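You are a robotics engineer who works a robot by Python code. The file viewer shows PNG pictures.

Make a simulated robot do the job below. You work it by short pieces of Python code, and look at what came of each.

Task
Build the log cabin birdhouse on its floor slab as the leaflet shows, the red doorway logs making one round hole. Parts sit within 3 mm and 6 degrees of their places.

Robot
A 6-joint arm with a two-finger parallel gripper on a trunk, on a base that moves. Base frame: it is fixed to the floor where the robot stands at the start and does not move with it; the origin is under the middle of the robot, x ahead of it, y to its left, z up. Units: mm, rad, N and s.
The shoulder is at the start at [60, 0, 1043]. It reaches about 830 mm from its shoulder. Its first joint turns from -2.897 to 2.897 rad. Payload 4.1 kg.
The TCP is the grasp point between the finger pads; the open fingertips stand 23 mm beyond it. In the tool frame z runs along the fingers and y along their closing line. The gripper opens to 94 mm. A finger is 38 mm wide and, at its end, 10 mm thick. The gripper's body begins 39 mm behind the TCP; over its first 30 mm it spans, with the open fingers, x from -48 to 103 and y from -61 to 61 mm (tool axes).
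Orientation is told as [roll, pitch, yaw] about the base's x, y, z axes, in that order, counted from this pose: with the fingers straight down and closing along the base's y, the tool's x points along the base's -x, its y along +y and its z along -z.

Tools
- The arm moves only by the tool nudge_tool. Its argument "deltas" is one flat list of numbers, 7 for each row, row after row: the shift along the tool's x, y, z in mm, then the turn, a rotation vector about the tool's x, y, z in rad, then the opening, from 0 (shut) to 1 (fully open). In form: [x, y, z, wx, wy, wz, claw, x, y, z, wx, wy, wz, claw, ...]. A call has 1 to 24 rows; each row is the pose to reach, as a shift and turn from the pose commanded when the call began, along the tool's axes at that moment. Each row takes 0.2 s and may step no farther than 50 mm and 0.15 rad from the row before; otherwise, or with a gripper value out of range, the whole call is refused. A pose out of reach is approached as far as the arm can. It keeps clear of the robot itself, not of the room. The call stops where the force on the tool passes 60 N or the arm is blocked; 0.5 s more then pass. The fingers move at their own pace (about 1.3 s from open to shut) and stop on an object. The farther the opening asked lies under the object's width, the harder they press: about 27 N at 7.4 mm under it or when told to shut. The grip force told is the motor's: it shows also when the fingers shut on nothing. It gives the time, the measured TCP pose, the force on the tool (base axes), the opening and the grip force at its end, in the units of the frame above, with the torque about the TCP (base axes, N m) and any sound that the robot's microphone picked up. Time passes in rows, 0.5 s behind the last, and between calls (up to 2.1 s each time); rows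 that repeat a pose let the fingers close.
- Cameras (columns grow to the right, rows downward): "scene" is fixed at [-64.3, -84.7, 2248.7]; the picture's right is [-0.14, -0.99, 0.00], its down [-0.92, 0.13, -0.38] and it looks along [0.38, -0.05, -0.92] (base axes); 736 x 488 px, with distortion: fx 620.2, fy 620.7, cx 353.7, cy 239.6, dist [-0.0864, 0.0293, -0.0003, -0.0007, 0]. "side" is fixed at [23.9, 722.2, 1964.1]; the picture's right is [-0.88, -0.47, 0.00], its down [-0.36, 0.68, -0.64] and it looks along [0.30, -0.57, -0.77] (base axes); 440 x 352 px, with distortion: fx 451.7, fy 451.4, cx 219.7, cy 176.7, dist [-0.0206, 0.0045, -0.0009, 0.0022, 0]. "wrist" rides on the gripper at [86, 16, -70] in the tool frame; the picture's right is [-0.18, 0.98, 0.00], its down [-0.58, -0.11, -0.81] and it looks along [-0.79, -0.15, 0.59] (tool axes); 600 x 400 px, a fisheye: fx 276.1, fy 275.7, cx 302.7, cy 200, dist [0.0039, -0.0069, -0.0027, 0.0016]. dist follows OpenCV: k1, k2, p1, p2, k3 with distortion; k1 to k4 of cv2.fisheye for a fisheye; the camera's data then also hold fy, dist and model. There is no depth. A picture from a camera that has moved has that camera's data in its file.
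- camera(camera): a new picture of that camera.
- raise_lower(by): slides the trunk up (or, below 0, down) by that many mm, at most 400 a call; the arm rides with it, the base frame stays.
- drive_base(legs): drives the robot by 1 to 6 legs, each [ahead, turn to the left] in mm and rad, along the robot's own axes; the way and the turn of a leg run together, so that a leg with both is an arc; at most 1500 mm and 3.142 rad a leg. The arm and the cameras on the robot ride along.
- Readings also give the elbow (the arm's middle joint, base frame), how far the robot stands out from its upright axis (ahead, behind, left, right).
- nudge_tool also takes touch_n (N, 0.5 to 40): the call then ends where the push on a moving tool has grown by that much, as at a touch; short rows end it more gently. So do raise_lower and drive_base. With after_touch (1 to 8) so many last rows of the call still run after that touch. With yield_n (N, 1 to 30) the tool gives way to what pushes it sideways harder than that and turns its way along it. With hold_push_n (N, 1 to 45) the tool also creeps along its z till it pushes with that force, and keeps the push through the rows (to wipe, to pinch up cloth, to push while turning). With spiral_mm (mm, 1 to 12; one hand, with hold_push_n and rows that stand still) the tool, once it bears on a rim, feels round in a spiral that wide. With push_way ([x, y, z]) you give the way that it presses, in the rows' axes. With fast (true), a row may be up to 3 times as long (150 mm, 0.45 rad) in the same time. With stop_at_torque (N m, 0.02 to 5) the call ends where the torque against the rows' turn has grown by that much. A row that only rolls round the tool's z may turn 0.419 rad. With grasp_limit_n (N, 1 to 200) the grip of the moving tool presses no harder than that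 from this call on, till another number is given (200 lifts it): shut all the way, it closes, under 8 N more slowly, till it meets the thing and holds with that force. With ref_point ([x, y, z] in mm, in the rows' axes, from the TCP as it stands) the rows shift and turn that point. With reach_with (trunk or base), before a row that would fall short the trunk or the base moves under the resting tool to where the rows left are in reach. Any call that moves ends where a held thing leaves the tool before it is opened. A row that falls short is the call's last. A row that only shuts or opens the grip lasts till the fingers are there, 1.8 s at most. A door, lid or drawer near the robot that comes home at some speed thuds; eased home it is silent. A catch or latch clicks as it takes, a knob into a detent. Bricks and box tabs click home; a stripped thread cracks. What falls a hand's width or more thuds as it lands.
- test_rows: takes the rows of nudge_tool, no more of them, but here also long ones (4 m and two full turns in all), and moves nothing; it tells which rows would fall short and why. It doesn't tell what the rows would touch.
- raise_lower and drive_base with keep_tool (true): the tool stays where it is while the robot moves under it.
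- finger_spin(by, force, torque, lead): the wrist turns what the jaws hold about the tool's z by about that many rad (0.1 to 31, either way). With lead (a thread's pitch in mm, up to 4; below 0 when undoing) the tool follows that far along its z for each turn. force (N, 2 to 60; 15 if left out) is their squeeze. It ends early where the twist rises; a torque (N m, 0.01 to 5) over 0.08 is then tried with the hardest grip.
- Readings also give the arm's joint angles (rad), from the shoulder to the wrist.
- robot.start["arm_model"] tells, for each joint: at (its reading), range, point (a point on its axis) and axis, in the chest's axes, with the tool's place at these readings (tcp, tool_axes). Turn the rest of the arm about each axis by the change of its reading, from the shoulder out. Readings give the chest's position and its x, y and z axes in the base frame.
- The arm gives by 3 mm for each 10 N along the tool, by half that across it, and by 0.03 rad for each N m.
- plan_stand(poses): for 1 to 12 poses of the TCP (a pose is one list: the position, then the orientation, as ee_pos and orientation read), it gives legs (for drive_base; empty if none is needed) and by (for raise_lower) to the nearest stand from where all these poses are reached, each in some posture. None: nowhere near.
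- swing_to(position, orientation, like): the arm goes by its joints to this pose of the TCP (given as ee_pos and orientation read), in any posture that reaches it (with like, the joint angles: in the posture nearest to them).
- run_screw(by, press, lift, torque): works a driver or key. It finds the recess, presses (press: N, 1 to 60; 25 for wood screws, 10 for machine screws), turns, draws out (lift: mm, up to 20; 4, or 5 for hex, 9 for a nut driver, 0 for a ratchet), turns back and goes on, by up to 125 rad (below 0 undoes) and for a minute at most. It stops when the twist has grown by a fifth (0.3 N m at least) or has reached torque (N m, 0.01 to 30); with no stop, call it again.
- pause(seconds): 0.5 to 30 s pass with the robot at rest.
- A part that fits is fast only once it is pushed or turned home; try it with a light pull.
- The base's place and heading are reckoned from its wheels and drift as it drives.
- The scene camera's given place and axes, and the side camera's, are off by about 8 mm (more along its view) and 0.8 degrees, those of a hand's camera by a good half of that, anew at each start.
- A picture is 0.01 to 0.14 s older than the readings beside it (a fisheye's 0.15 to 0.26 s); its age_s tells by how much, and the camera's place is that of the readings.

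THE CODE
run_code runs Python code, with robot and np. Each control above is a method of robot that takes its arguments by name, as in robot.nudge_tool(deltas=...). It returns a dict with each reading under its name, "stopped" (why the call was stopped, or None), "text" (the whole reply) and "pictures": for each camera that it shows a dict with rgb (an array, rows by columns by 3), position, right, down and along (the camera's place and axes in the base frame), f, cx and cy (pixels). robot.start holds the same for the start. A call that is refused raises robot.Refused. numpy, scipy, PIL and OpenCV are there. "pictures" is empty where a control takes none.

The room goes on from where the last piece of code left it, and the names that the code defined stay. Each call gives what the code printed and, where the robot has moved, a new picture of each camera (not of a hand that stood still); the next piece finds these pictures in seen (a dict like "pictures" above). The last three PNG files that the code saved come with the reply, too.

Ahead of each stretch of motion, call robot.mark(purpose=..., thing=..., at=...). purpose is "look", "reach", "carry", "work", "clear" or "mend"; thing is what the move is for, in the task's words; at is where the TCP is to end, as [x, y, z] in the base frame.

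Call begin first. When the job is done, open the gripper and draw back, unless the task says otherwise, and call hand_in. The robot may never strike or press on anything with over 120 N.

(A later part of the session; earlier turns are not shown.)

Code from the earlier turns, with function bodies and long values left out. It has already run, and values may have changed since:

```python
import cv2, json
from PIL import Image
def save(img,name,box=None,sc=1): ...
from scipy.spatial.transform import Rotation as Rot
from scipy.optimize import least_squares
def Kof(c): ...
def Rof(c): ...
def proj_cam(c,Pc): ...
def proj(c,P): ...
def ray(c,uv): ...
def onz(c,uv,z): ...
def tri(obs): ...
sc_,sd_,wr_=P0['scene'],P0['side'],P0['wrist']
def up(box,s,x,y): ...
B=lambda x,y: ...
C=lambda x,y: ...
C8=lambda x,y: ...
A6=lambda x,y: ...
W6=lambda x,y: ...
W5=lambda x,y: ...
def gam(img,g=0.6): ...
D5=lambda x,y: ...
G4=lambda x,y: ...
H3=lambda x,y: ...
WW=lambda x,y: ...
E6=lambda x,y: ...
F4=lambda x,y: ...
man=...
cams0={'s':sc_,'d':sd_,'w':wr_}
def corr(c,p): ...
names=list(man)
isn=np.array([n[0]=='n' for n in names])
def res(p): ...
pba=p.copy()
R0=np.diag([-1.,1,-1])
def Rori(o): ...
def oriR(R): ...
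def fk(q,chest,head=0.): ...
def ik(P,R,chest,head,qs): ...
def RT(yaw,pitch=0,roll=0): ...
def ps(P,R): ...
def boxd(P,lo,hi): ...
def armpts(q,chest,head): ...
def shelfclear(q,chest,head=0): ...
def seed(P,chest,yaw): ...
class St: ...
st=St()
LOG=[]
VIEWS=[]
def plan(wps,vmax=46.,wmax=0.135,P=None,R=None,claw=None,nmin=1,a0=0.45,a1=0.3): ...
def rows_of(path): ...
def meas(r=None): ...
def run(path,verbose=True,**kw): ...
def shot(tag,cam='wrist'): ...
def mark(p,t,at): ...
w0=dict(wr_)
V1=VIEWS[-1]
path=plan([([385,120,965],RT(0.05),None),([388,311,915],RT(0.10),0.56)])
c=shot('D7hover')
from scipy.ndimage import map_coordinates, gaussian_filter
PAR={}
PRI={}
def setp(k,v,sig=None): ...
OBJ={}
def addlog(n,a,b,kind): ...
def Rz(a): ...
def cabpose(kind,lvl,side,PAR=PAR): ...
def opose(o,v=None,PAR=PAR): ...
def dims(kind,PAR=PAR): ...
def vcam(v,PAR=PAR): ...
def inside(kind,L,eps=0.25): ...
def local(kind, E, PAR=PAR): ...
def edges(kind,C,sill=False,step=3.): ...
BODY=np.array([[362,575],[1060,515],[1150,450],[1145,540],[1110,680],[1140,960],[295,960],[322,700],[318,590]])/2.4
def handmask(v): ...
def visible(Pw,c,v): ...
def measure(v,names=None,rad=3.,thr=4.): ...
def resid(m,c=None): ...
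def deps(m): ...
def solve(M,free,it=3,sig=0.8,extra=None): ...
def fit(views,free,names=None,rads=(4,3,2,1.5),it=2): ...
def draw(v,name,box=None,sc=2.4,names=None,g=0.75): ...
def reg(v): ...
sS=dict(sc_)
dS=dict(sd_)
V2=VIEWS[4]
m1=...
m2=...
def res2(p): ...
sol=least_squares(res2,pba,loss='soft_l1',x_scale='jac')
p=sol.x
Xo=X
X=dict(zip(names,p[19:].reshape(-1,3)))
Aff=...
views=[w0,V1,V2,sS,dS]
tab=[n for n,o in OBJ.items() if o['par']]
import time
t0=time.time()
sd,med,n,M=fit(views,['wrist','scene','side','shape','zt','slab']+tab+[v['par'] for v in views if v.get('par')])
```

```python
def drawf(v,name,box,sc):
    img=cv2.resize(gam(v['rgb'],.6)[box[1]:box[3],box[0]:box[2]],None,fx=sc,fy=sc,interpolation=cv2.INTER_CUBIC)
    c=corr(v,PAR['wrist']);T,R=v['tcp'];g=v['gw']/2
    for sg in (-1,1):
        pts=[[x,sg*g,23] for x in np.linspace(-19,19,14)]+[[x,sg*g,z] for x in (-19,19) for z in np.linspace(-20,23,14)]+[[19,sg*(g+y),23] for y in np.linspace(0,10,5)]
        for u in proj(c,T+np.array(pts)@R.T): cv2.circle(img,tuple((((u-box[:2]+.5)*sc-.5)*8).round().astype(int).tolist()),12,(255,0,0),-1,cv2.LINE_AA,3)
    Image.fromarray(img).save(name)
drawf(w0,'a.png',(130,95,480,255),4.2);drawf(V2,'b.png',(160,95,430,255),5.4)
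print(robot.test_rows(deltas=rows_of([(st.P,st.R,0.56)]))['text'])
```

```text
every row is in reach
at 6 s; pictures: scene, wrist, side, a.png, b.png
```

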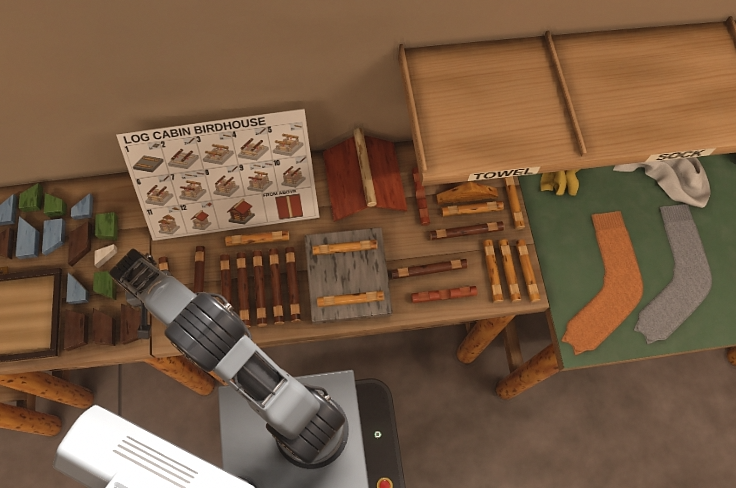

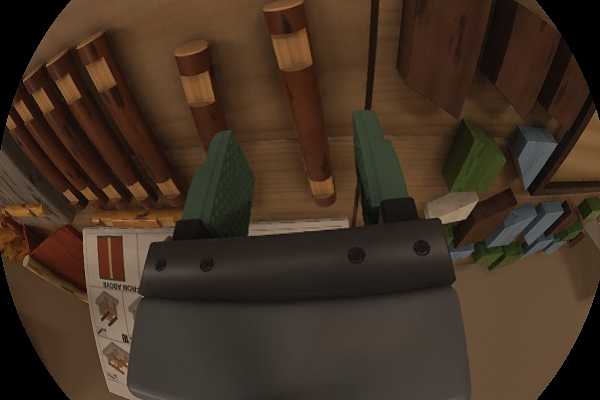

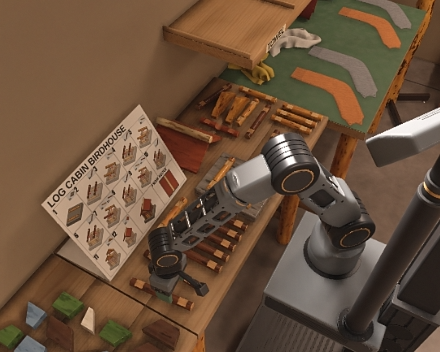

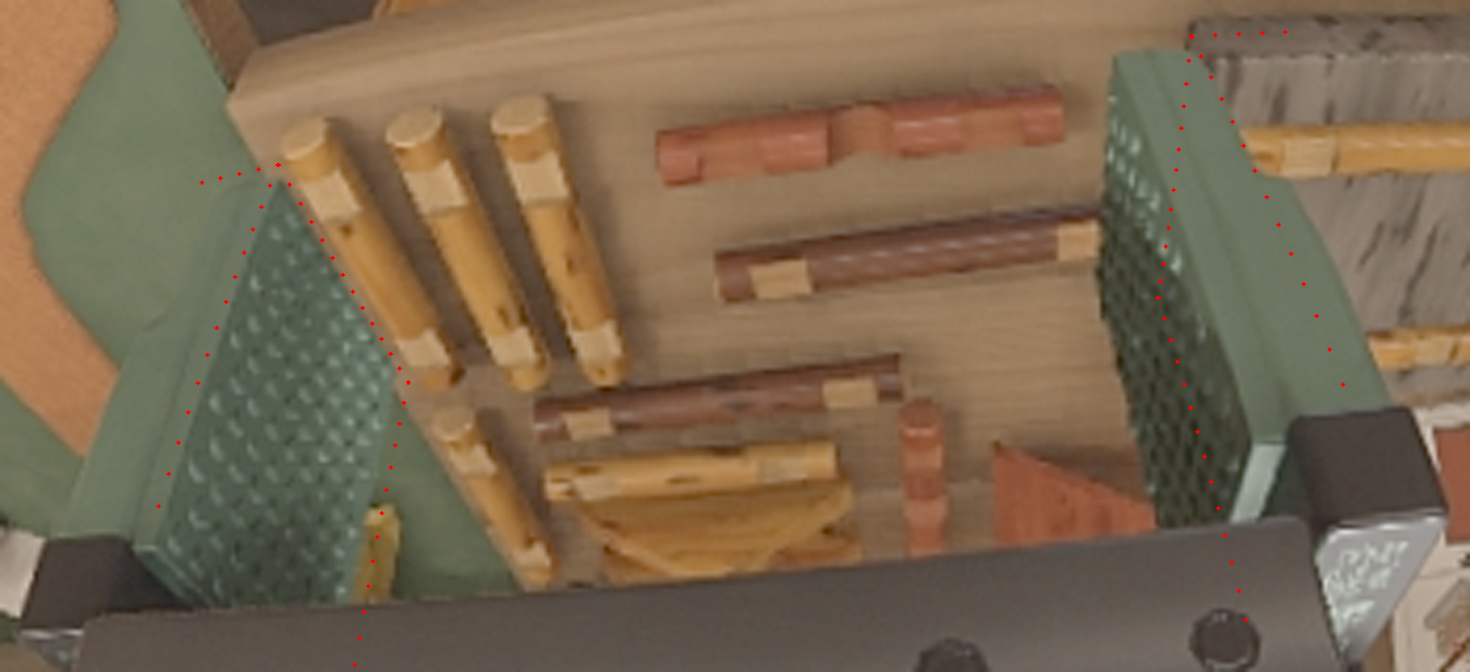

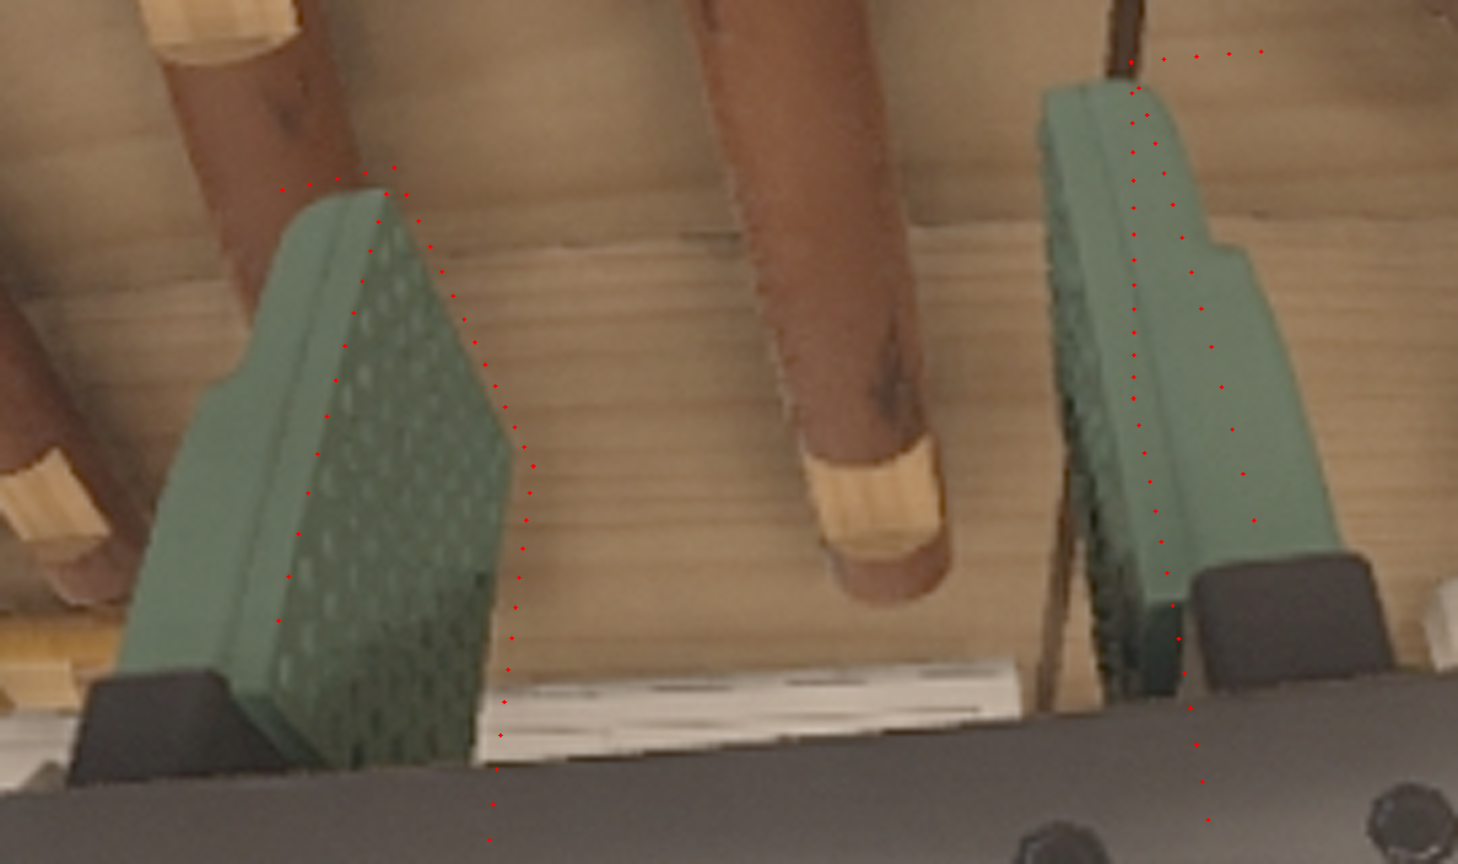

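```python
fa=lambda x,y: up((130,95),4.2,x,y); fb=lambda x,y: up((160,95),5.4,x,y)
def fres(p,show=False):
    he=np.r_[p[:3],PAR['wrist'][3:]];zb,g2,xw,g1=p[3:7];r=[]
    for v,g,pts in ((w0,g1/2,[fa(277,182),fa(396,368),fa(1115,56),fa(1100,290),fa(148,550),fa(1253,446)]),(V2,g2/2,[fb(385,189),fb(514,452),fb(1043,93),fb(1063,400),fb(268,695),fb(1147,602)])):
        c=corr(v,he);T,R=v['tcp']
        L=np.array([[xw,-g,23],[-xw,-g,23],[xw,g,23],[-xw,g,23],[xw,-g,zb],[xw,g,zb]])
        e=proj(c,T+L@R.T)-pts
        if show: print(e.round(1).tolist())
        r+=list((e*np.array([[1,1],[1,1],[1,1],[1,.2],[1,1],[1,1]])).ravel())
    c=corr(w0,he);T,R=w0['tcp'];sx,sz,y1,y2=p[7:11]
    e=proj(c,T+np.array([[sx,-y1,sz],[sx,-y2,sz],[sx,y2,sz],[sx,y1,sz]])@R.T)-[WW(386,635),WW(496,634),WW(856,611),WW(1012,595)]
    if show: print(e.round(1).tolist())
    r+=list(e.ravel())+[(sx-20)/8,(xw-19)/0.7,(g1-93.9)/0.5,(g2-57.4)/3]
    return np.array(r)
s=least_squares(fres,np.r_[PAR['wrist'][:3],-22,57.4,19,93.9,20,-45,40,25],loss='soft_l1');print(s.x,s.cost);fres(s.x,True)
print('sd',np.sqrt(np.diag(np.linalg.inv(s.jac.T@s.jac))))
print('tool-frame shift',w0['tcp'][1].T@Rof(w0)@s.x[:3], 'was',w0['tcp'][1].T@Rof(w0)@PAR['wrist'][:3])
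```

```text
[  1.261   1.428  -7.506 -26.937  56.25   18.186  93.971  25.371 -45.861  38.734  21.322] 5.351653235066148
[[0.6, -0.8], [-0.0, 0.9], [0.4, 0.3], [-0.2, -0.0], [1.5, 0.5], [0.7, 0.3]]
[[0.0, -0.0], [-0.5, 0.2], [0.1, -0.3], [-0.3, -2.1], [-1.3, -1.7], [-0.8, 0.1]]
[[0.0, -0.4], [0.0, -0.2], [0.1, 0.7], [-0.0, -0.1]]
sd [0.172 0.322 1.005 0.533 0.604 0.354 0.504 0.887 0.718 0.542 0.337]
tool-frame shift [ 4.883  2.193 -5.596] was [-1.573 -3.298  1.492]
at 6 s; pictures: none, as the robot has not moved
```

```python
dT=Rof(w0)@(s.x[:3]-PAR['wrist'][:3]);print(dT)
def shiftall(dT):
    for n,o in OBJ.items():
        if o['mode']=='table': PAR[n][:2]+=dT[:2];PRI[n][0][:]=PAR[n]
    PAR['zt']+=dT[2];PAR['slab'][:3]+=dT;PRI['zt'][0][:]=PAR['zt'];PRI['slab'][0][:]=PAR['slab']
    PAR['scene'][:3]+=Rof(sc_).T@dT;PAR['side'][:3]+=Rof(sd_).T@dT
shiftall(dT);PAR['wrist'][:3]=s.x[:3]
PRI['wrist']=(np.r_[s.x[:3],0,0,0],np.array([.5,.8,2,.008,.008,.008]))
def allfree(views): return ['wrist','scene','side','shape','zt','slab']+sorted({o['par'] for v in views for o in v['objs'].values() if o['par']})+[v['par'] for v in views if v.get('par')]+sorted({v['frame'] for v in views if v.get('frame')})
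sd,med,n,M=fit(views,allfree(views),rads=(2,1.5))
for k in ('wrist','scene','side','shape','zt','slab','D7','D6','v_0','v_1','v_4'): print(k,PAR[k],sd[k])
print(med,n)
```

```text
[-6.456  5.484  7.093]
wrist [ 1.099  1.519 -6.694 -0.011  0.003 -0.005] [0.477 0.758 1.389 0.001 0.001 0.001]
scene [-6.137 -1.594 -3.125 -0.007 -0.008 -0.016] [2.658 3.686 1.505 0.002 0.002 0.001]
side [-0.348 -0.212  1.894  0.007 -0.004 -0.014] [2.514 2.405 1.888 0.002 0.002 0.001]
shape [11.502  5.463 12.198 65.219 92.131 50.23  77.722] [0.028 0.061 0.04  0.07  0.117 0.081 0.119]
zt [815.887] [1.133]
slab [ 418.06  -121.576  845.625   -0.018] [1.173 0.56  1.14  0.001]
D7 [424.824 315.41    0.101] [1.189 0.576 0.001]
D6 [443.151 238.281  -0.085] [1.185 0.582 0.002]
v_0 [ 0.071  0.331  0.386 -0.003 -0.001  0.   ] [0.235 0.229 0.233 0.001 0.001 0.001]
v_1 [-0.354 -0.32  -0.808  0.003 -0.001 -0.002] [0.205 0.201 0.195 0.001 0.001 0.001]
v_4 [ 0.243 -0.003  0.434  0.     0.003  0.001] [0.238 0.222 0.227 0.001 0.001 0.001]
0.2228051658373234 8147
at 6 s; pictures: none, as the robot has not moved
```

```python
def setclaw(path,c,i0=0): return [(P,R,(c if i>=i0 else cc)) for i,(P,R,cc) in enumerate(path)]
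P,R=opose(OBJ['D7']);G=np.array([P[0],P[1],842.]);Rg=RT(PAR['D7'][2])
mark('reach','dark log',G)
path=plan([(G+[-5,0,30],Rg,None),(G,Rg,None)],vmax=35,a1=0.22)
path=path+[(G,Rg,0.0)]
r=run(path)
c=shot('D7grip');save(c['rgb'],'a.png',None,2.4)
```

```text
n 6 t 7.9 stop None pos [424.4 316.  842.9] err [-0.424  0.59   0.9  ] [ 0.006 -0.057 -0.145] F [-0.5, 2.0, 2.8] w 22.1 26.8 chest 1042.7
at 8 s; pictures: scene, wrist, side, a.png
```

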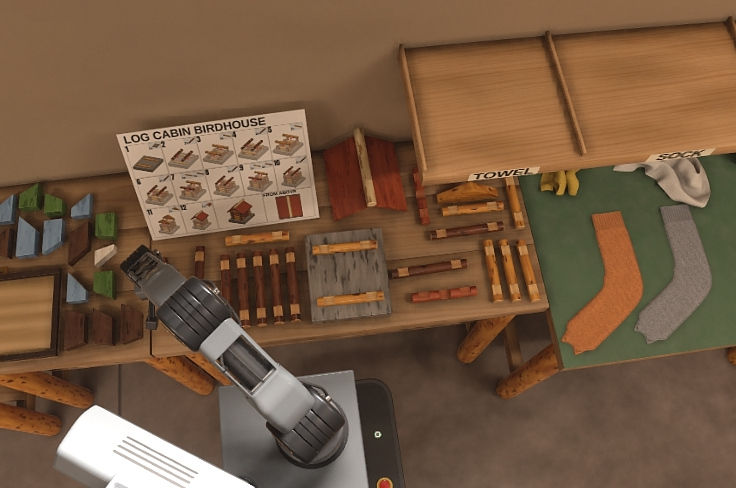

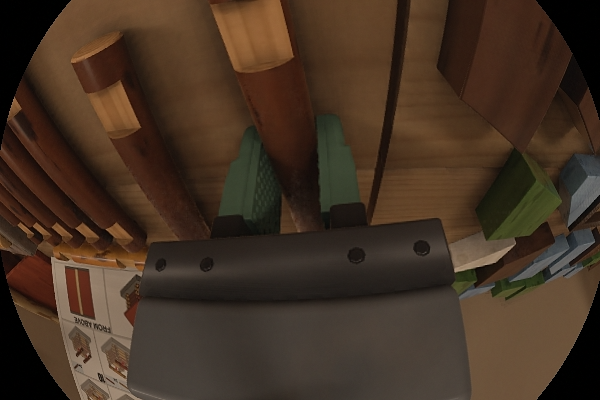

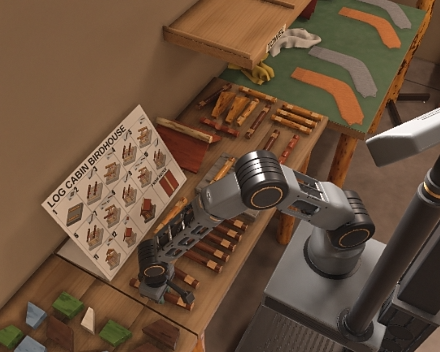

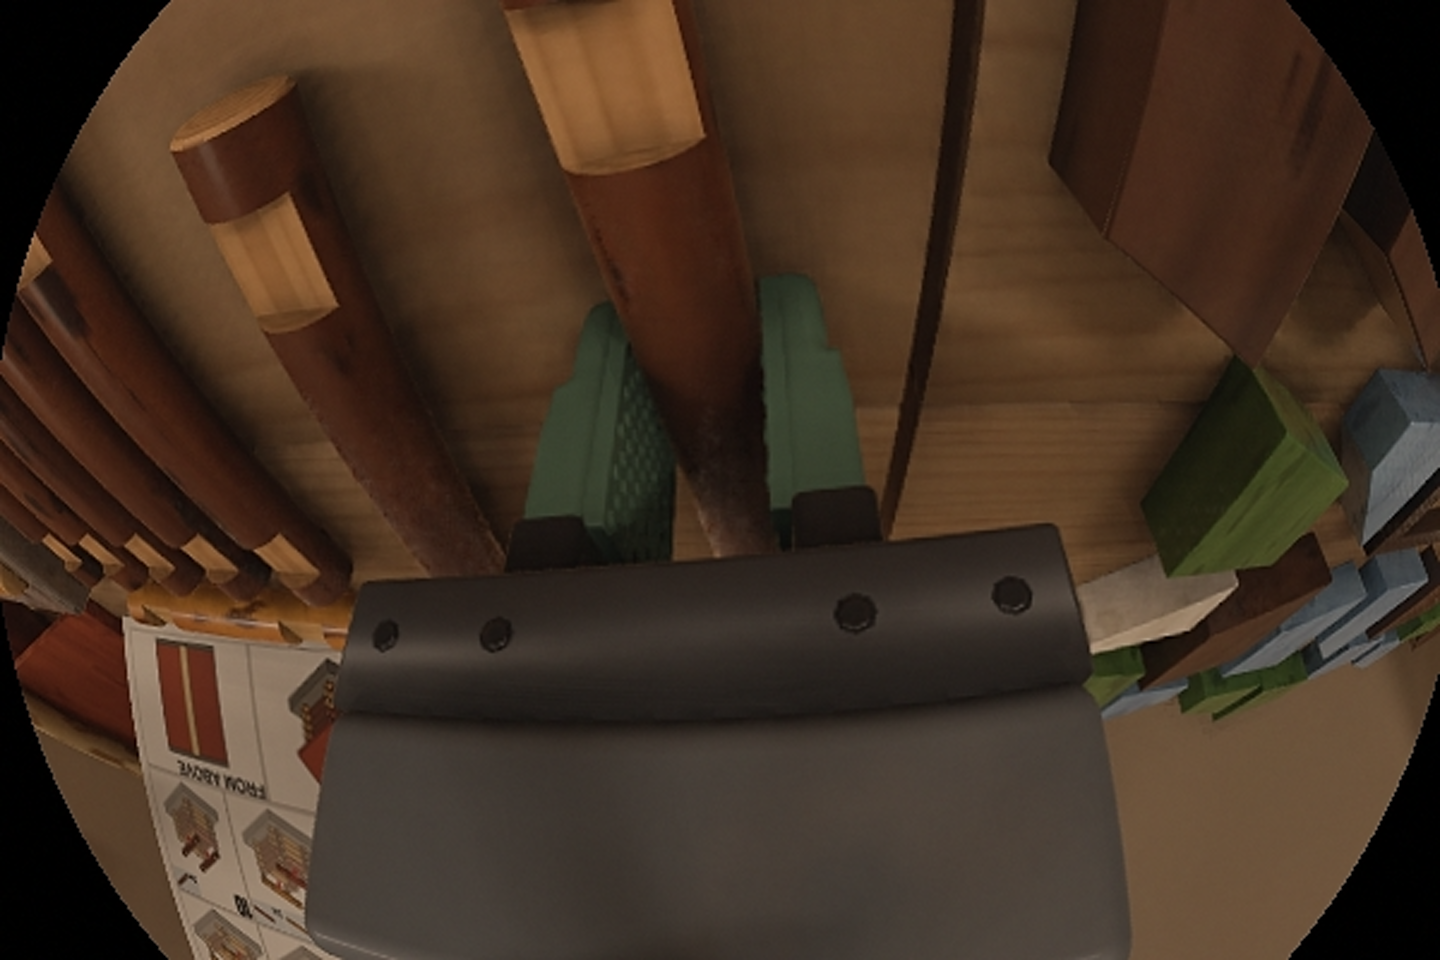

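```python
def tohand(n,Pw=None,Rw=None):
    o=OBJ[n];Pw,Rw=opose(o) if Pw is None else (Pw,Rw);T,R=meas();off=R.T@(Pw-T)
    Rl=R.T@Rw
    if Rl[0,0]>0: Rl=Rl@Rz(np.pi)
    ax=Rl[:,0].copy();ax[1]=0;ax/=np.linalg.norm(ax);z=Rl[:,2]-ax*(ax@Rl[:,2]);z/=np.linalg.norm(z)
    k='h_%s_%d'%(n,len(VIEWS));setp(k,[off[0],0,off[2],0,0,0],[2,.2,1.5,.03,.012,.003])
    OBJ[n]=dict(kind=o['kind'],mode='hand',par=k,R=np.c_[ax,np.cross(z,ax),z]);return k
FAR=('D10','R1','R2','L1','L2','L3','L4','L5','D8','D9')
hk=tohand('D7');print(PAR[hk]);V3=reg(VIEWS[-1]);V3['skip']=FAR
sd,med,n,M=fit([V3],[hk,V3['par']],rads=(6,4,2));print(PAR[hk],PAR[V3['par']],med)
views.append(V3)
sd,med,n,M=fit(views,allfree(views),rads=(2,1.5))
for k in ('wrist','shape','zt','slab',hk,'D7','D6','v_0','v_1','v_4',V3['par']): print(k,PAR[k],sd[k])
draw(V3,'a.png')
def tcp_for(n,Pt,Rt,near):
    """tool pose that puts held part n at (Pt,Rt); part may be turned end for end"""
    o=OBJ[n];p=PAR[o['par']];best=None
    for Rtt in (Rt,Rt@Rz(np.pi)):
        R=Rtt@(Rot.from_rotvec(p[3:6]).as_matrix()@o['R']).T;a=Rot.from_matrix(R@near.T).magnitude()
        if best is None or a<best[0]: best=(a,Pt-R@p[:3],R)
    return best[1],best[2]
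Pt,Rt=cabpose('D',1,-1);T,R=tcp_for('D7',Pt,Rt,st.R);print(Pt,T,oriR(R))
```

```text
[-0.348  0.    15.512  0.     0.     0.   ]
[-1.75   0.111 18.403  0.004 -0.003  0.   ] [ 0.885 -0.506  1.221 -0.     0.005  0.001] 0.257075417787774
wrist [ 1.272  1.881 -7.999 -0.012  0.004 -0.005] [0.314 0.687 1.129 0.001 0.001 0.001]
shape [11.507  5.542 12.193 65.097 91.941 50.148 77.579] [0.026 0.052 0.035 0.062 0.103 0.078 0.115]
zt [817.747] [0.939]
slab [ 416.858 -121.096  847.439   -0.017] [0.995 0.366 0.951 0.001]
h_D7_8 [-0.719 -0.039 17.289 -0.004 -0.005 -0.001] [0.964 0.19  0.996 0.027 0.009 0.002]
D7 [423.336 315.075   0.1  ] [0.989 0.324 0.001]
D6 [441.659 238.321  -0.083] [0.984 0.325 0.002]
v_0 [ 0.153  0.372  0.512 -0.003 -0.002  0.   ] [0.233 0.228 0.232 0.001 0.001 0.001]
v_1 [-0.383 -0.137 -1.178  0.003 -0.002 -0.002] [0.202 0.193 0.183 0.001 0.001 0.001]
v_4 [-0.202  0.113  0.013  0.     0.001  0.001] [0.189 0.191 0.198 0.001 0.001 0.001]
v_7 [ 0.434 -0.303  0.646 -0.     0.003  0.001] [0.189 0.187 0.204 0.001 0.001 0.001]
[ 416.007 -171.237  858.523] [ 415.353 -171.124  875.815] [-0.004  0.004 -0.018]
at 8 s; pictures: a.png
```

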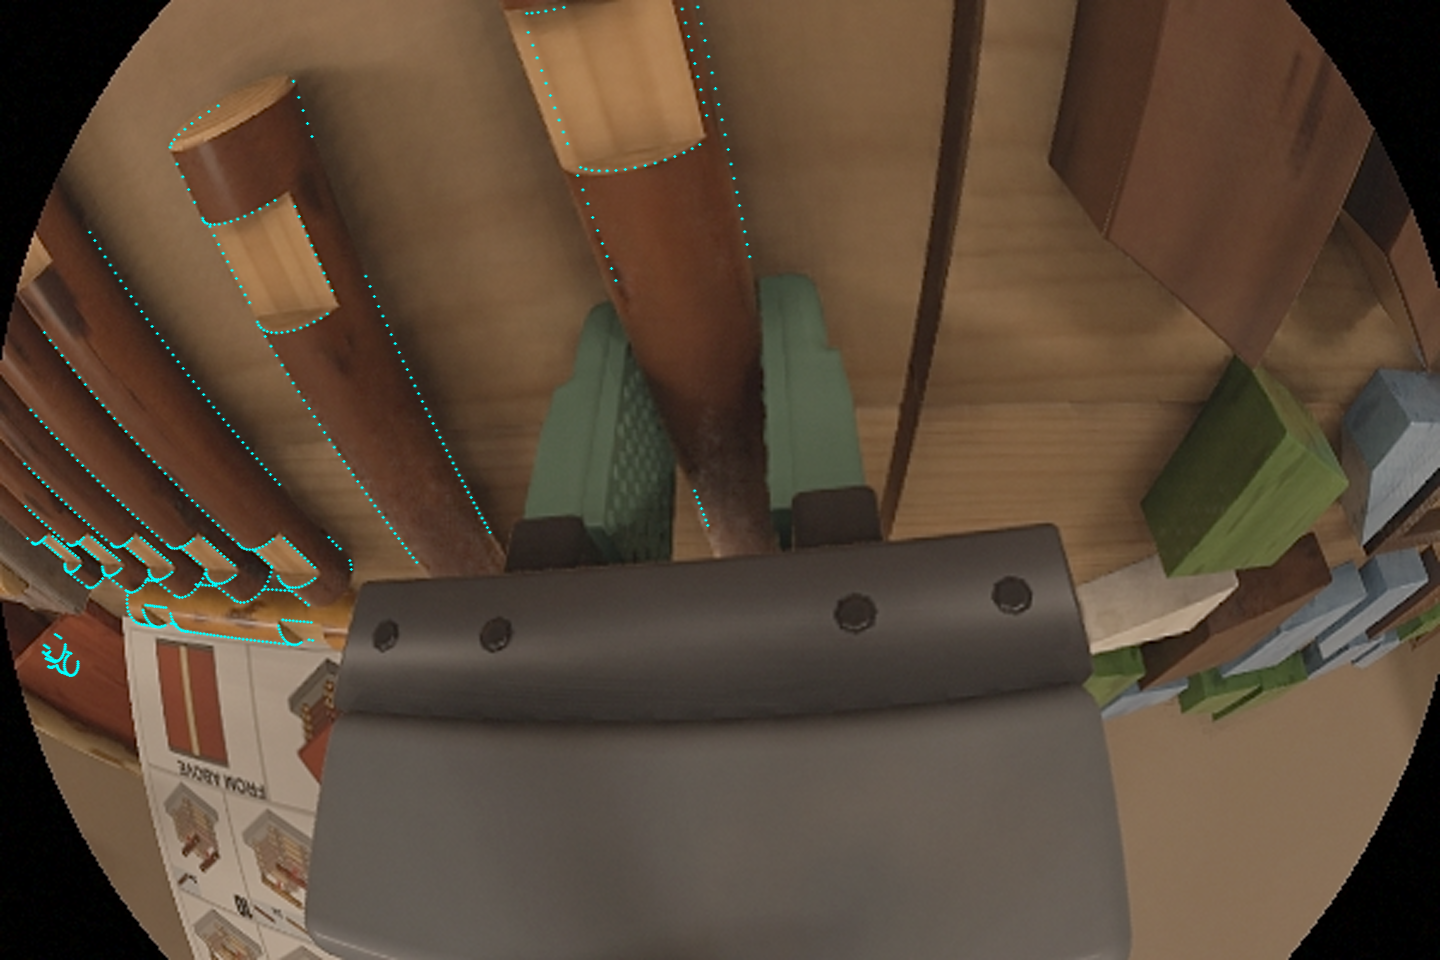

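```python
def opose(o,v=None,PAR=PAR):
    if o['mode']=='table':
        p=PAR[o['par']];return np.array([p[0],p[1],PAR['zt'][0]+PAR['shape'][0]]),Rz(p[2])
    if o['mode']=='cab':
        P,R=cabpose(o['kind'],o['lvl'],o['side'],PAR)
        if o['par']: p=PAR[o['par']];P=P+R@p[:3];R=R@Rot.from_rotvec(p[3:6]).as_matrix()
        return P,R
    if o['mode']=='hand':
        p=PAR[o['par']];T,R=v['tcp']
        if v['cam']=='wrist':
            c0=corr(v,PAR['wrist']);c1=vcam(v);dR=Rof(c1)@Rof(c0).T;T=c1['position']+dR@(T-c0['position']);R=dR@R
        return T+R@p[:3],R@Rot.from_rotvec(p[3:6]).as_matrix()@o.get('R',R0)
    if o['mode']=='free':
        p=PAR[o['par']];return p[:3],Rot.from_rotvec(p[3:6]).as_matrix()@o['R']
PRI[hk][1][:]=[2,2,2,.05,.02,.03];PAR[hk][1]=-1.5
sd,med,n,M=fit([V3],[hk],names=['D7'],rads=(8,6,4,2),it=4);print(PAR[hk],sd[hk],med,n)
draw(V3,'a.png',(180,0,400,250),4.5)
```

```text
[ 1.885 -0.667 12.902  0.001  0.01  -0.006] [0.25  0.383 0.895 0.023 0.015 0.006] 0.2132805984316859 56
at 8 s; pictures: a.png
```

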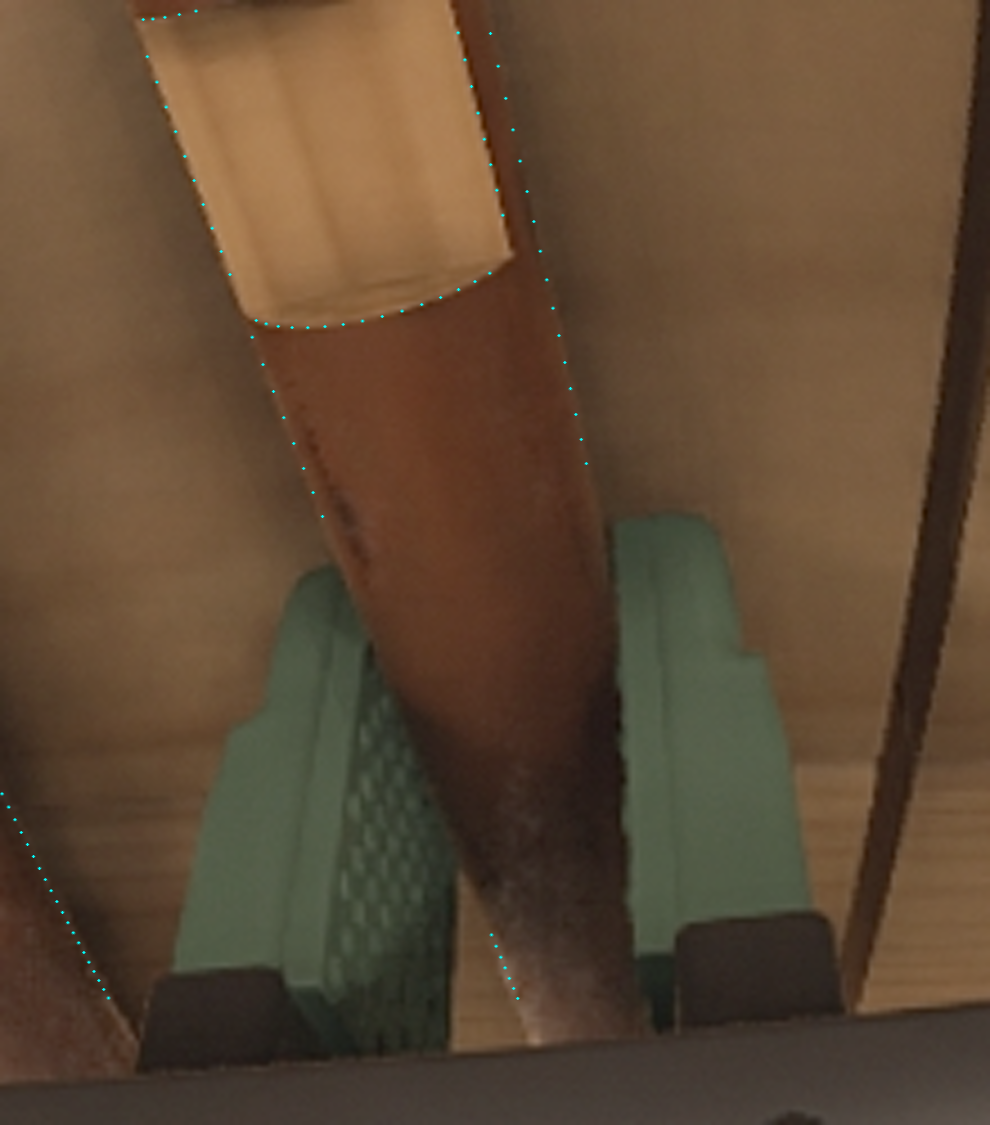

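```python
PRI[hk]=(np.array([1.1,0,13.6,0,0,0]),np.array([1,.5,1,.04,.01,.006]))
sd,med,n,M=fit(views,allfree(views),rads=(2,1.5))
for k in ('wrist','shape','zt','slab',hk,'D7','v_0','v_1','v_4',V3['par']): print(k,PAR[k],sd[k])
Pt,Rt=cabpose('D',1,-1);T,R=tcp_for('D7',Pt,Rt,st.R);print(Pt,T,oriR(R))
mark('carry','dark log',T)
P=st.P
path=plan([(P+[0,-4,35],st.R,None),([420,200,915],RT(0.06),None),([T[0],T[1]+70,T[2]+45],R,None),(T+[0,0,18],R,None)])
r=run(path)
c=shot('D7over');V4=reg(c);V4['skip']=('D10','R2')
sd,med,n,M=fit([V4],[hk,V4['par']],rads=(5,3,2));print(PAR[hk],PAR[V4['par']],med)
draw(V4,'a.png')
```

```text
wrist [ 1.581  1.273 -6.702 -0.012  0.004 -0.005] [0.365 0.623 0.873 0.001 0.001 0.001]
shape [11.52   5.557 12.189 65.103 91.953 50.152 77.562] [0.025 0.052 0.034 0.062 0.103 0.078 0.114]
zt [816.44] [0.802]
slab [ 417.597 -120.906  846.146   -0.017] [0.78  0.43  0.815 0.001]
h_D7_8 [ 1.187 -0.579 13.3   -0.007 -0.001 -0.003] [0.724 0.372 0.759 0.022 0.008 0.003]
D7 [424.054 315.303   0.1  ] [0.779 0.432 0.001]
v_0 [ 0.143  0.374  0.51  -0.003 -0.002  0.   ] [0.233 0.228 0.232 0.001 0.001 0.001]
v_1 [-0.382 -0.146 -1.183  0.003 -0.002 -0.002] [0.202 0.193 0.184 0.001 0.001 0.001]
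v_4 [-0.221  0.11   0.01   0.     0.001  0.001] [0.192 0.192 0.198 0.001 0.001 0.001]
v_7 [ 0.397 -0.325  0.681 -0.     0.003  0.   ] [0.2   0.188 0.205 0.001 0.001 0.001]
[ 416.75  -171.05   857.261] [ 417.944 -170.399  870.556] [-0.007 -0.    -0.02 ]
n 14 t 11.2 stop None pos [ 418.  -171.5  887.7] err [ 0.056 -1.101 -0.856] [-0.16  -0.142  0.244] F [-0.5, 0.3, 0.2] w 22.1 27.1 chest 1042.7
[ 0.59  -0.183 13.706 -0.016  0.001 -0.003] [0.836 0.665 1.089 0.    0.004 0.001] 0.24513897717286987
at 11 s; pictures: scene, wrist, side, a.png
```

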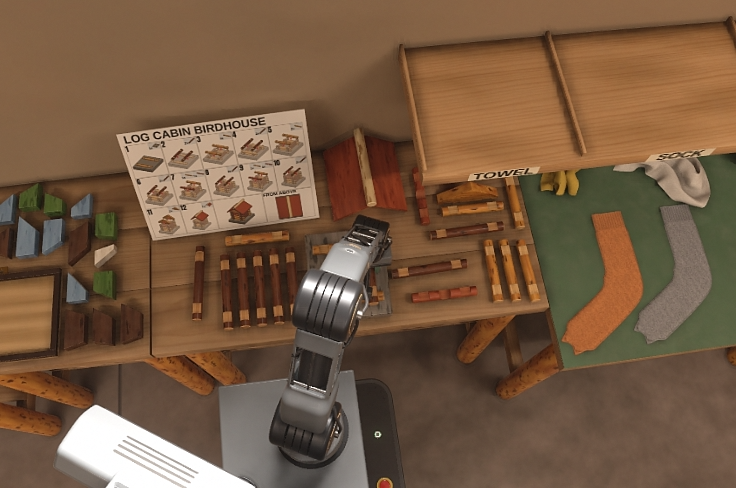

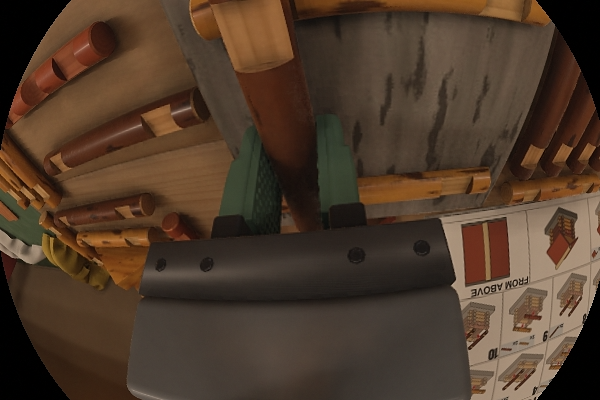

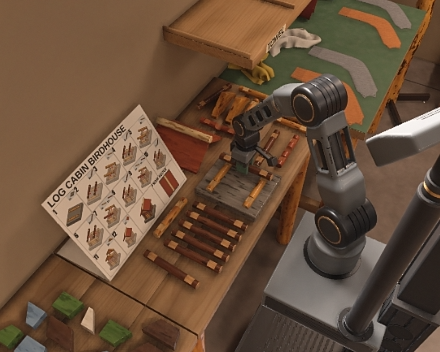

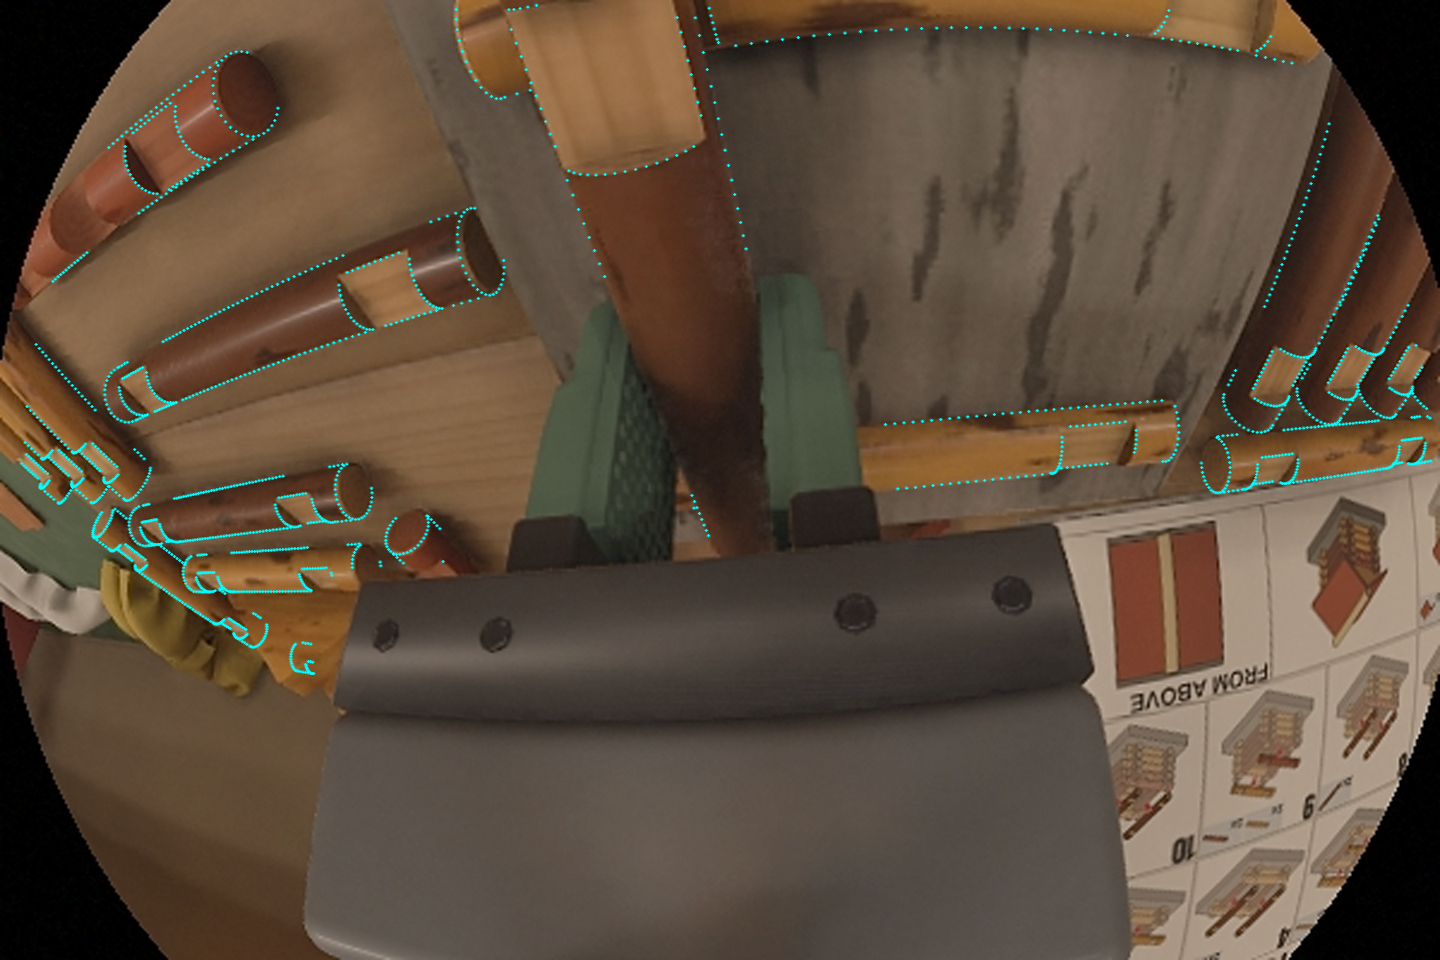

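```python
VS=np.array([.6,.6,.6,.002,.002,.002])
for v in VIEWS:
    if v.get('par'): PRI[v['par']][1][:]=VS
def reg(v):
    v['objs']=dict(OBJ)
    if v['cam']=='wrist':
        v['par']='v_%d'%[i for i,u in enumerate(VIEWS) if u is v][0];setp(v['par'],np.zeros(6),VS)
    if FRAME: v['frame']=FRAME
    return v
FRAME=None
views.append(V4)
sd,med,n,M=fit(views,allfree(views),rads=(2,1.5))
for k in ['wrist','shape','zt','slab',hk]+[v['par'] for v in views if v.get('par')]: print(k,PAR[k],sd[k])
def herr(n,v,Pt,Rt):
    P,R=opose(v['objs'][n],v)
    if R[:,0]@Rt[:,0]<0: R=R@Rz(np.pi)
    return Pt-P,Rot.from_matrix(Rt@R.T).as_rotvec(),P
Pt,Rt=cabpose('D',1,-1);print(herr('D7',V4,Pt,Rt))
for m in M:
    if m['v'] is V4: r=resid(m);print(m['n'],len(r),np.median(abs(r)).round(2),end='; ')
```

```text
wrist [ 1.458  1.399 -7.207 -0.011  0.004 -0.004] [0.364 0.62  0.858 0.001 0.001 0.001]
shape [11.564  5.614 12.208 65.134 91.965 50.132 77.514] [0.023 0.044 0.032 0.077 0.12  0.077 0.113]
zt [816.586] [0.821]
slab [ 416.446 -121.442  846.436   -0.019] [0.794 0.485 0.823 0.001]
h_D7_8 [ 0.991 -0.271 13.578 -0.024  0.001 -0.002] [0.727 0.37  0.749 0.018 0.008 0.003]
v_0 [ 0.035  0.25   0.384 -0.003 -0.002 -0.   ] [0.485 0.459 0.479 0.001 0.001 0.001]
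v_1 [-0.907 -0.39  -1.797  0.003 -0.003 -0.002] [0.326 0.332 0.304 0.001 0.001 0.001]
v_4 [-0.234  0.331 -0.11   0.     0.001  0.001] [0.405 0.373 0.388 0.001 0.001 0.001]
v_7 [ 0.278 -0.522  1.035 -0.002  0.002 -0.   ] [0.417 0.368 0.411 0.001 0.001 0.001]
v_8 [0.744 0.371 0.601 0.001 0.002 0.   ] [0.332 0.32  0.341 0.001 0.001 0.001]
(array([ -2.363,  -0.546, -16.334]), array([-0.016,  0.001, -0.006]), array([ 417.876, -171.02 ,  873.998]))
D1 109 0.17; D2 85 0.19; D3 46 0.15; D4 7 0.14; D7 60 0.25; D8 213 0.13; D9 175 0.21; L1 78 0.21; L2 44 0.13; L3 31 0.12; L4 103 0.18; L5 99 0.25; L0 145 0.37; R1 118 0.27; Sf 68 0.29; Sb 95 0.23;
at 11 s; pictures: none, as the robot has not moved
```

```python
def seat(n,v,Pt,Rt,over=1.5,touch=5.,useroll=False):
    e,w,Ph=herr(n,v,Pt,Rt)
    ax=Rt[:,0]
    if not useroll: w=w-ax*(ax@w)*0.5
    dR=Rot.from_rotvec(w).as_matrix();Tm,_=meas()
    shift=e+(dR@(Tm-Ph)-(Tm-Ph))
    Pe=st.P+shift;Re=dR@st.R;h=-shift[2];zexp=Tm[2]+shift[2]
    hs=[x for x in (h*0.5+5.5,8.5,6,3.7,1.6,0,-over) if x<h]
    path=[(Pe+[0,0,x],Re,st.claw) for x in hs]
    r=run(path,touch_n=touch)
    print('shift',shift,'rot',np.degrees(w),'z above expected seat',r['ee_pos'][2]-zexp,'tq',r['ft_torque'])
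    return r,r['ee_pos'][2]-zexp
r,dz=seat('D7',V4,Pt,Rt);print(r['text'])
c=shot('D7seat');V5=reg(c);V5['skip']=('D10','R2')
sd,med,n,M=fit([V5],[hk,V5['par']],rads=(5,3,2));print(PAR[hk],PAR[V5['par']],med,herr('D7',V5,Pt,Rt))
draw(V5,'a.png')
```

```text
n 7 t 13.2 stop stopped in row 7: the force on the tool changed by as much as was asked; the commanded pose now lies on the row's line, as far along as the tool got pos [ 416.6 -171.2  873.3] err [ 1.009 -0.362  2.574] [-0.112 -0.182  0.096] F [-0.1, -0.3, 0.8] w 22.1 26.9 chest 1042.7
shift [ -2.354  -0.439 -16.33 ] rot [-0.45   0.05  -0.368] z above expected seat 1.930267255814897 tq [-0.01, 0.02, 0.04]
time_s: 13.2
ee_pos: [416.6, -171.2, 873.3]
orientation: [-0.017, -0.003, -0.025]
contact_force: [-0.1, -0.3, 0.8]
ft_torque: [-0.01, 0.02, 0.04]
grip_width: 22.1
grip_force: 26.9
joint angles: [0.442, 0.461, 0.0, 2.073, -0.028, 0.6, -0.394]
elbow: [213.2, -74.3, 1306.7]
joints allow a turn about the tool's z of: [3.316, -2.618]
trunk travel left (down, up): [-473.0, 117.0]
robot x, y, heading: [-3.0, -2.1, 0.001]
stands out: [471.0, 255.0, 268.0, 268.0]
chest position: [-0.6, -0.1, 1042.7]
chest axes: [[1.0, 0.0, 0.0], [0.0, 1.0, 0.0], [0.0, 0.0, 1.0]]
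stopped in row 7: the force on the tool changed by as much as was asked; the commanded pose now lies on the row's line, as far along as the tool got
[ 2.115  0.16  14.219 -0.023 -0.001 -0.003] [-0.287  0.902  0.573 -0.001  0.001 -0.001] 0.1993146692977779 (array([ 0.011,  0.099, -1.871]), array([-0.006,  0.004,  0.003]), array([ 415.502, -171.665,  859.536]))
at 13 s; pictures: scene, wrist, side, a.png
```

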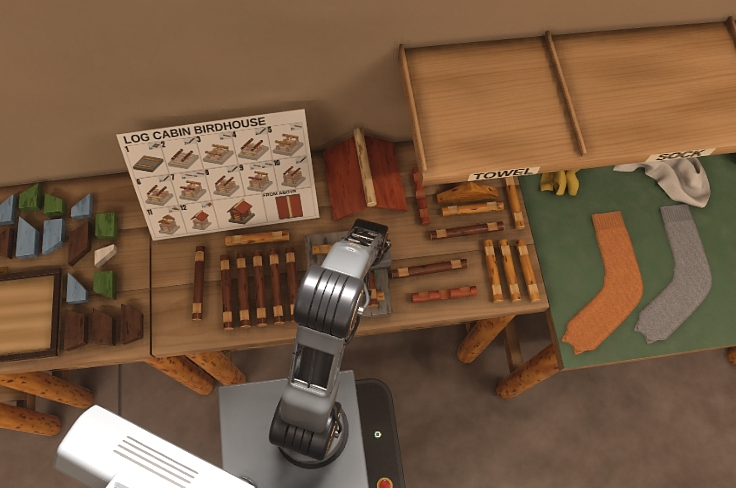

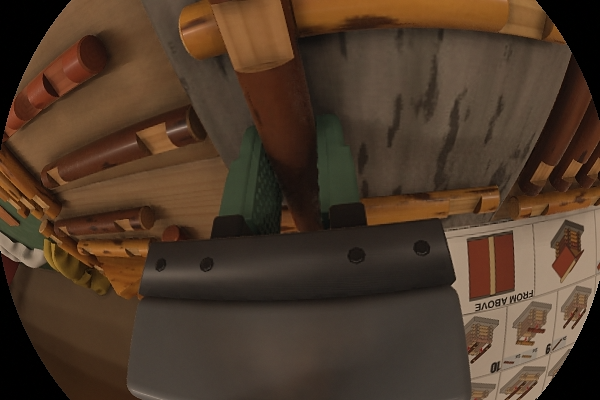

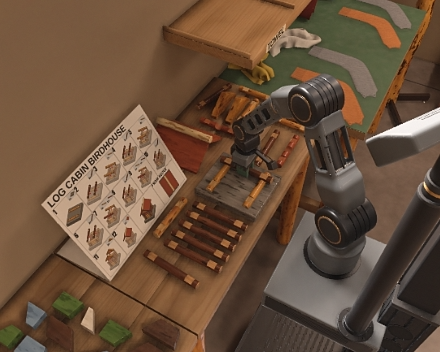

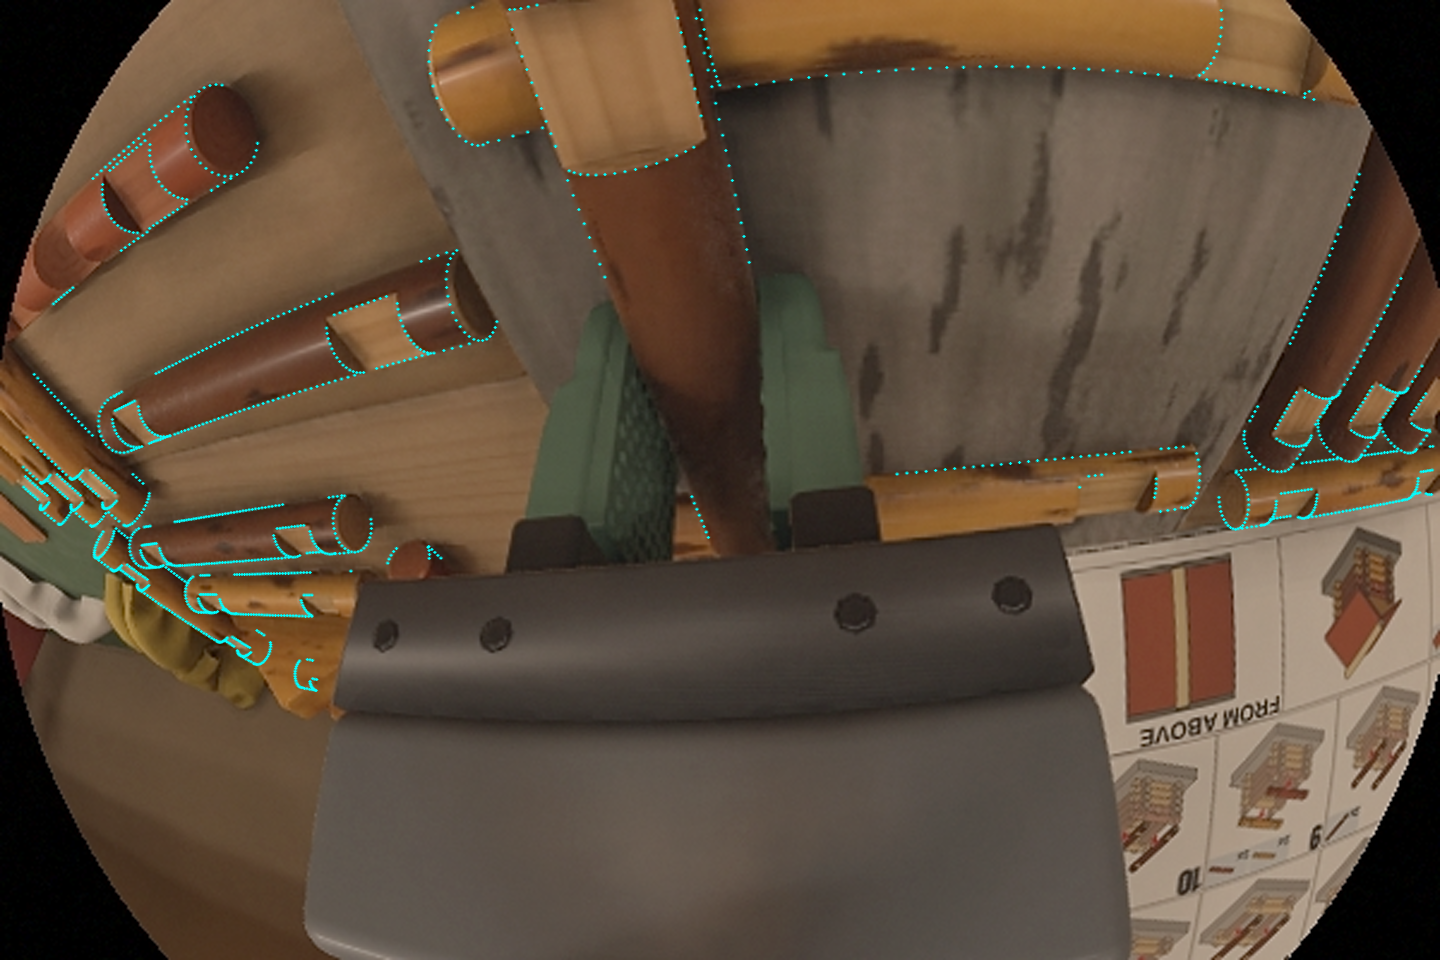

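```python
def online(path,P0_,R0_,Pm):
    best=None;prev=(P0_,R0_)
    for P,R,c in path:
        d=P-prev[0];L=d@d
        if L>1e-9:
            t=np.clip((Pm-prev[0])@d/L,0,1);Q=prev[0]+t*d;e=np.linalg.norm(Q-Pm)
            if best is None or e<best[0]: best=(e,Q,prev[1]@Rot.from_rotvec(t*Rot.from_matrix(prev[1].T@R).as_rotvec()).as_matrix())
        prev=(P,R)
    return best[1],best[2]
def run(path,verbose=True,**kw):
    r=robot.nudge_tool(deltas=rows_of(path),**kw); st.r=r; LOG.append(r)
    Pm,Rm=meas(r)
    if r['stopped']:
        if "row's line" in r['stopped']: st.P,st.R=online(path,st.P,st.R,Pm)
        else: st.P,st.R=Pm,Rm
    else: st.P,st.R,st.claw=np.array(path[-1][0]),path[-1][1],path[-1][2]
    snd=[l for l in r['text'].split('\n') if 'sound' in l or 'heard' in l or 'short' in l]
    if verbose: print('n',len(path),'t',r['time_s'],'stop',r['stopped'] and r['stopped'][:70],'pos',Pm,'err',(Pm-path[-1][0]).round(1),np.degrees(Rot.from_matrix(Rm@path[-1][1].T).as_rotvec()).round(2),'F',r['contact_force'],'w',r['grip_width'],r['grip_force'],'chest',r['chest position'][2],snd)
    return r
# commanded pose after the stop
st.P=np.array([416.6-1.009,-171.2+0.362,873.3]);st.R=Rot.from_rotvec(-np.radians([-0.112,-0.182,0.096])).as_matrix()@meas()[1]
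def placed(n,lvl,side,flip=False):
    k='c_'+n;setp(k,np.zeros(6),[.7,.7,.5,.02,.004,.006]);OBJ[n]=dict(kind=OBJ[n]['kind'],mode='cab',lvl=lvl,side=side,par=k)
def release(thing,claw=0.40,up=42,back=0):
    E=st.P-st.R[:,2]*up+st.R[:,0]*back
    mark('clear',thing,E)
    path=[(st.P,st.R,claw)]+plan([(st.P-st.R[:,2]*22,st.R,claw),(E,st.R,claw)],claw=claw,vmax=35,a0=0.3,a1=0.45)
    return run(path)
release('dark log',0.42,45,10);placed('D7',1,-1)
c=shot('D7done');V6=reg(c);V6['skip']=('D10','R2')
sd,med,n,M=fit([V6],['c_D7',V6['par']],rads=(4,3,2));print(PAR['c_D7'],PAR[V6['par']],med)
draw(V6,'a.png');views+=[V5,V6]
```

```text
n 5 t 15.1 stop None pos [ 406.9 -170.2  918.7] err [ 1.3 -0.3  0.4] [-0.11 -0.18  0.1 ] F [-0.2, 0.4, -0.9] w 39.2 0.0 chest 1042.7 []
[ 0.313 -0.311  0.645  0.011 -0.001 -0.002] [ 0.91  -1.191  1.643  0.002  0.001 -0.   ] 0.19845841703364142
at 15 s; pictures: scene, wrist, side, a.png
```

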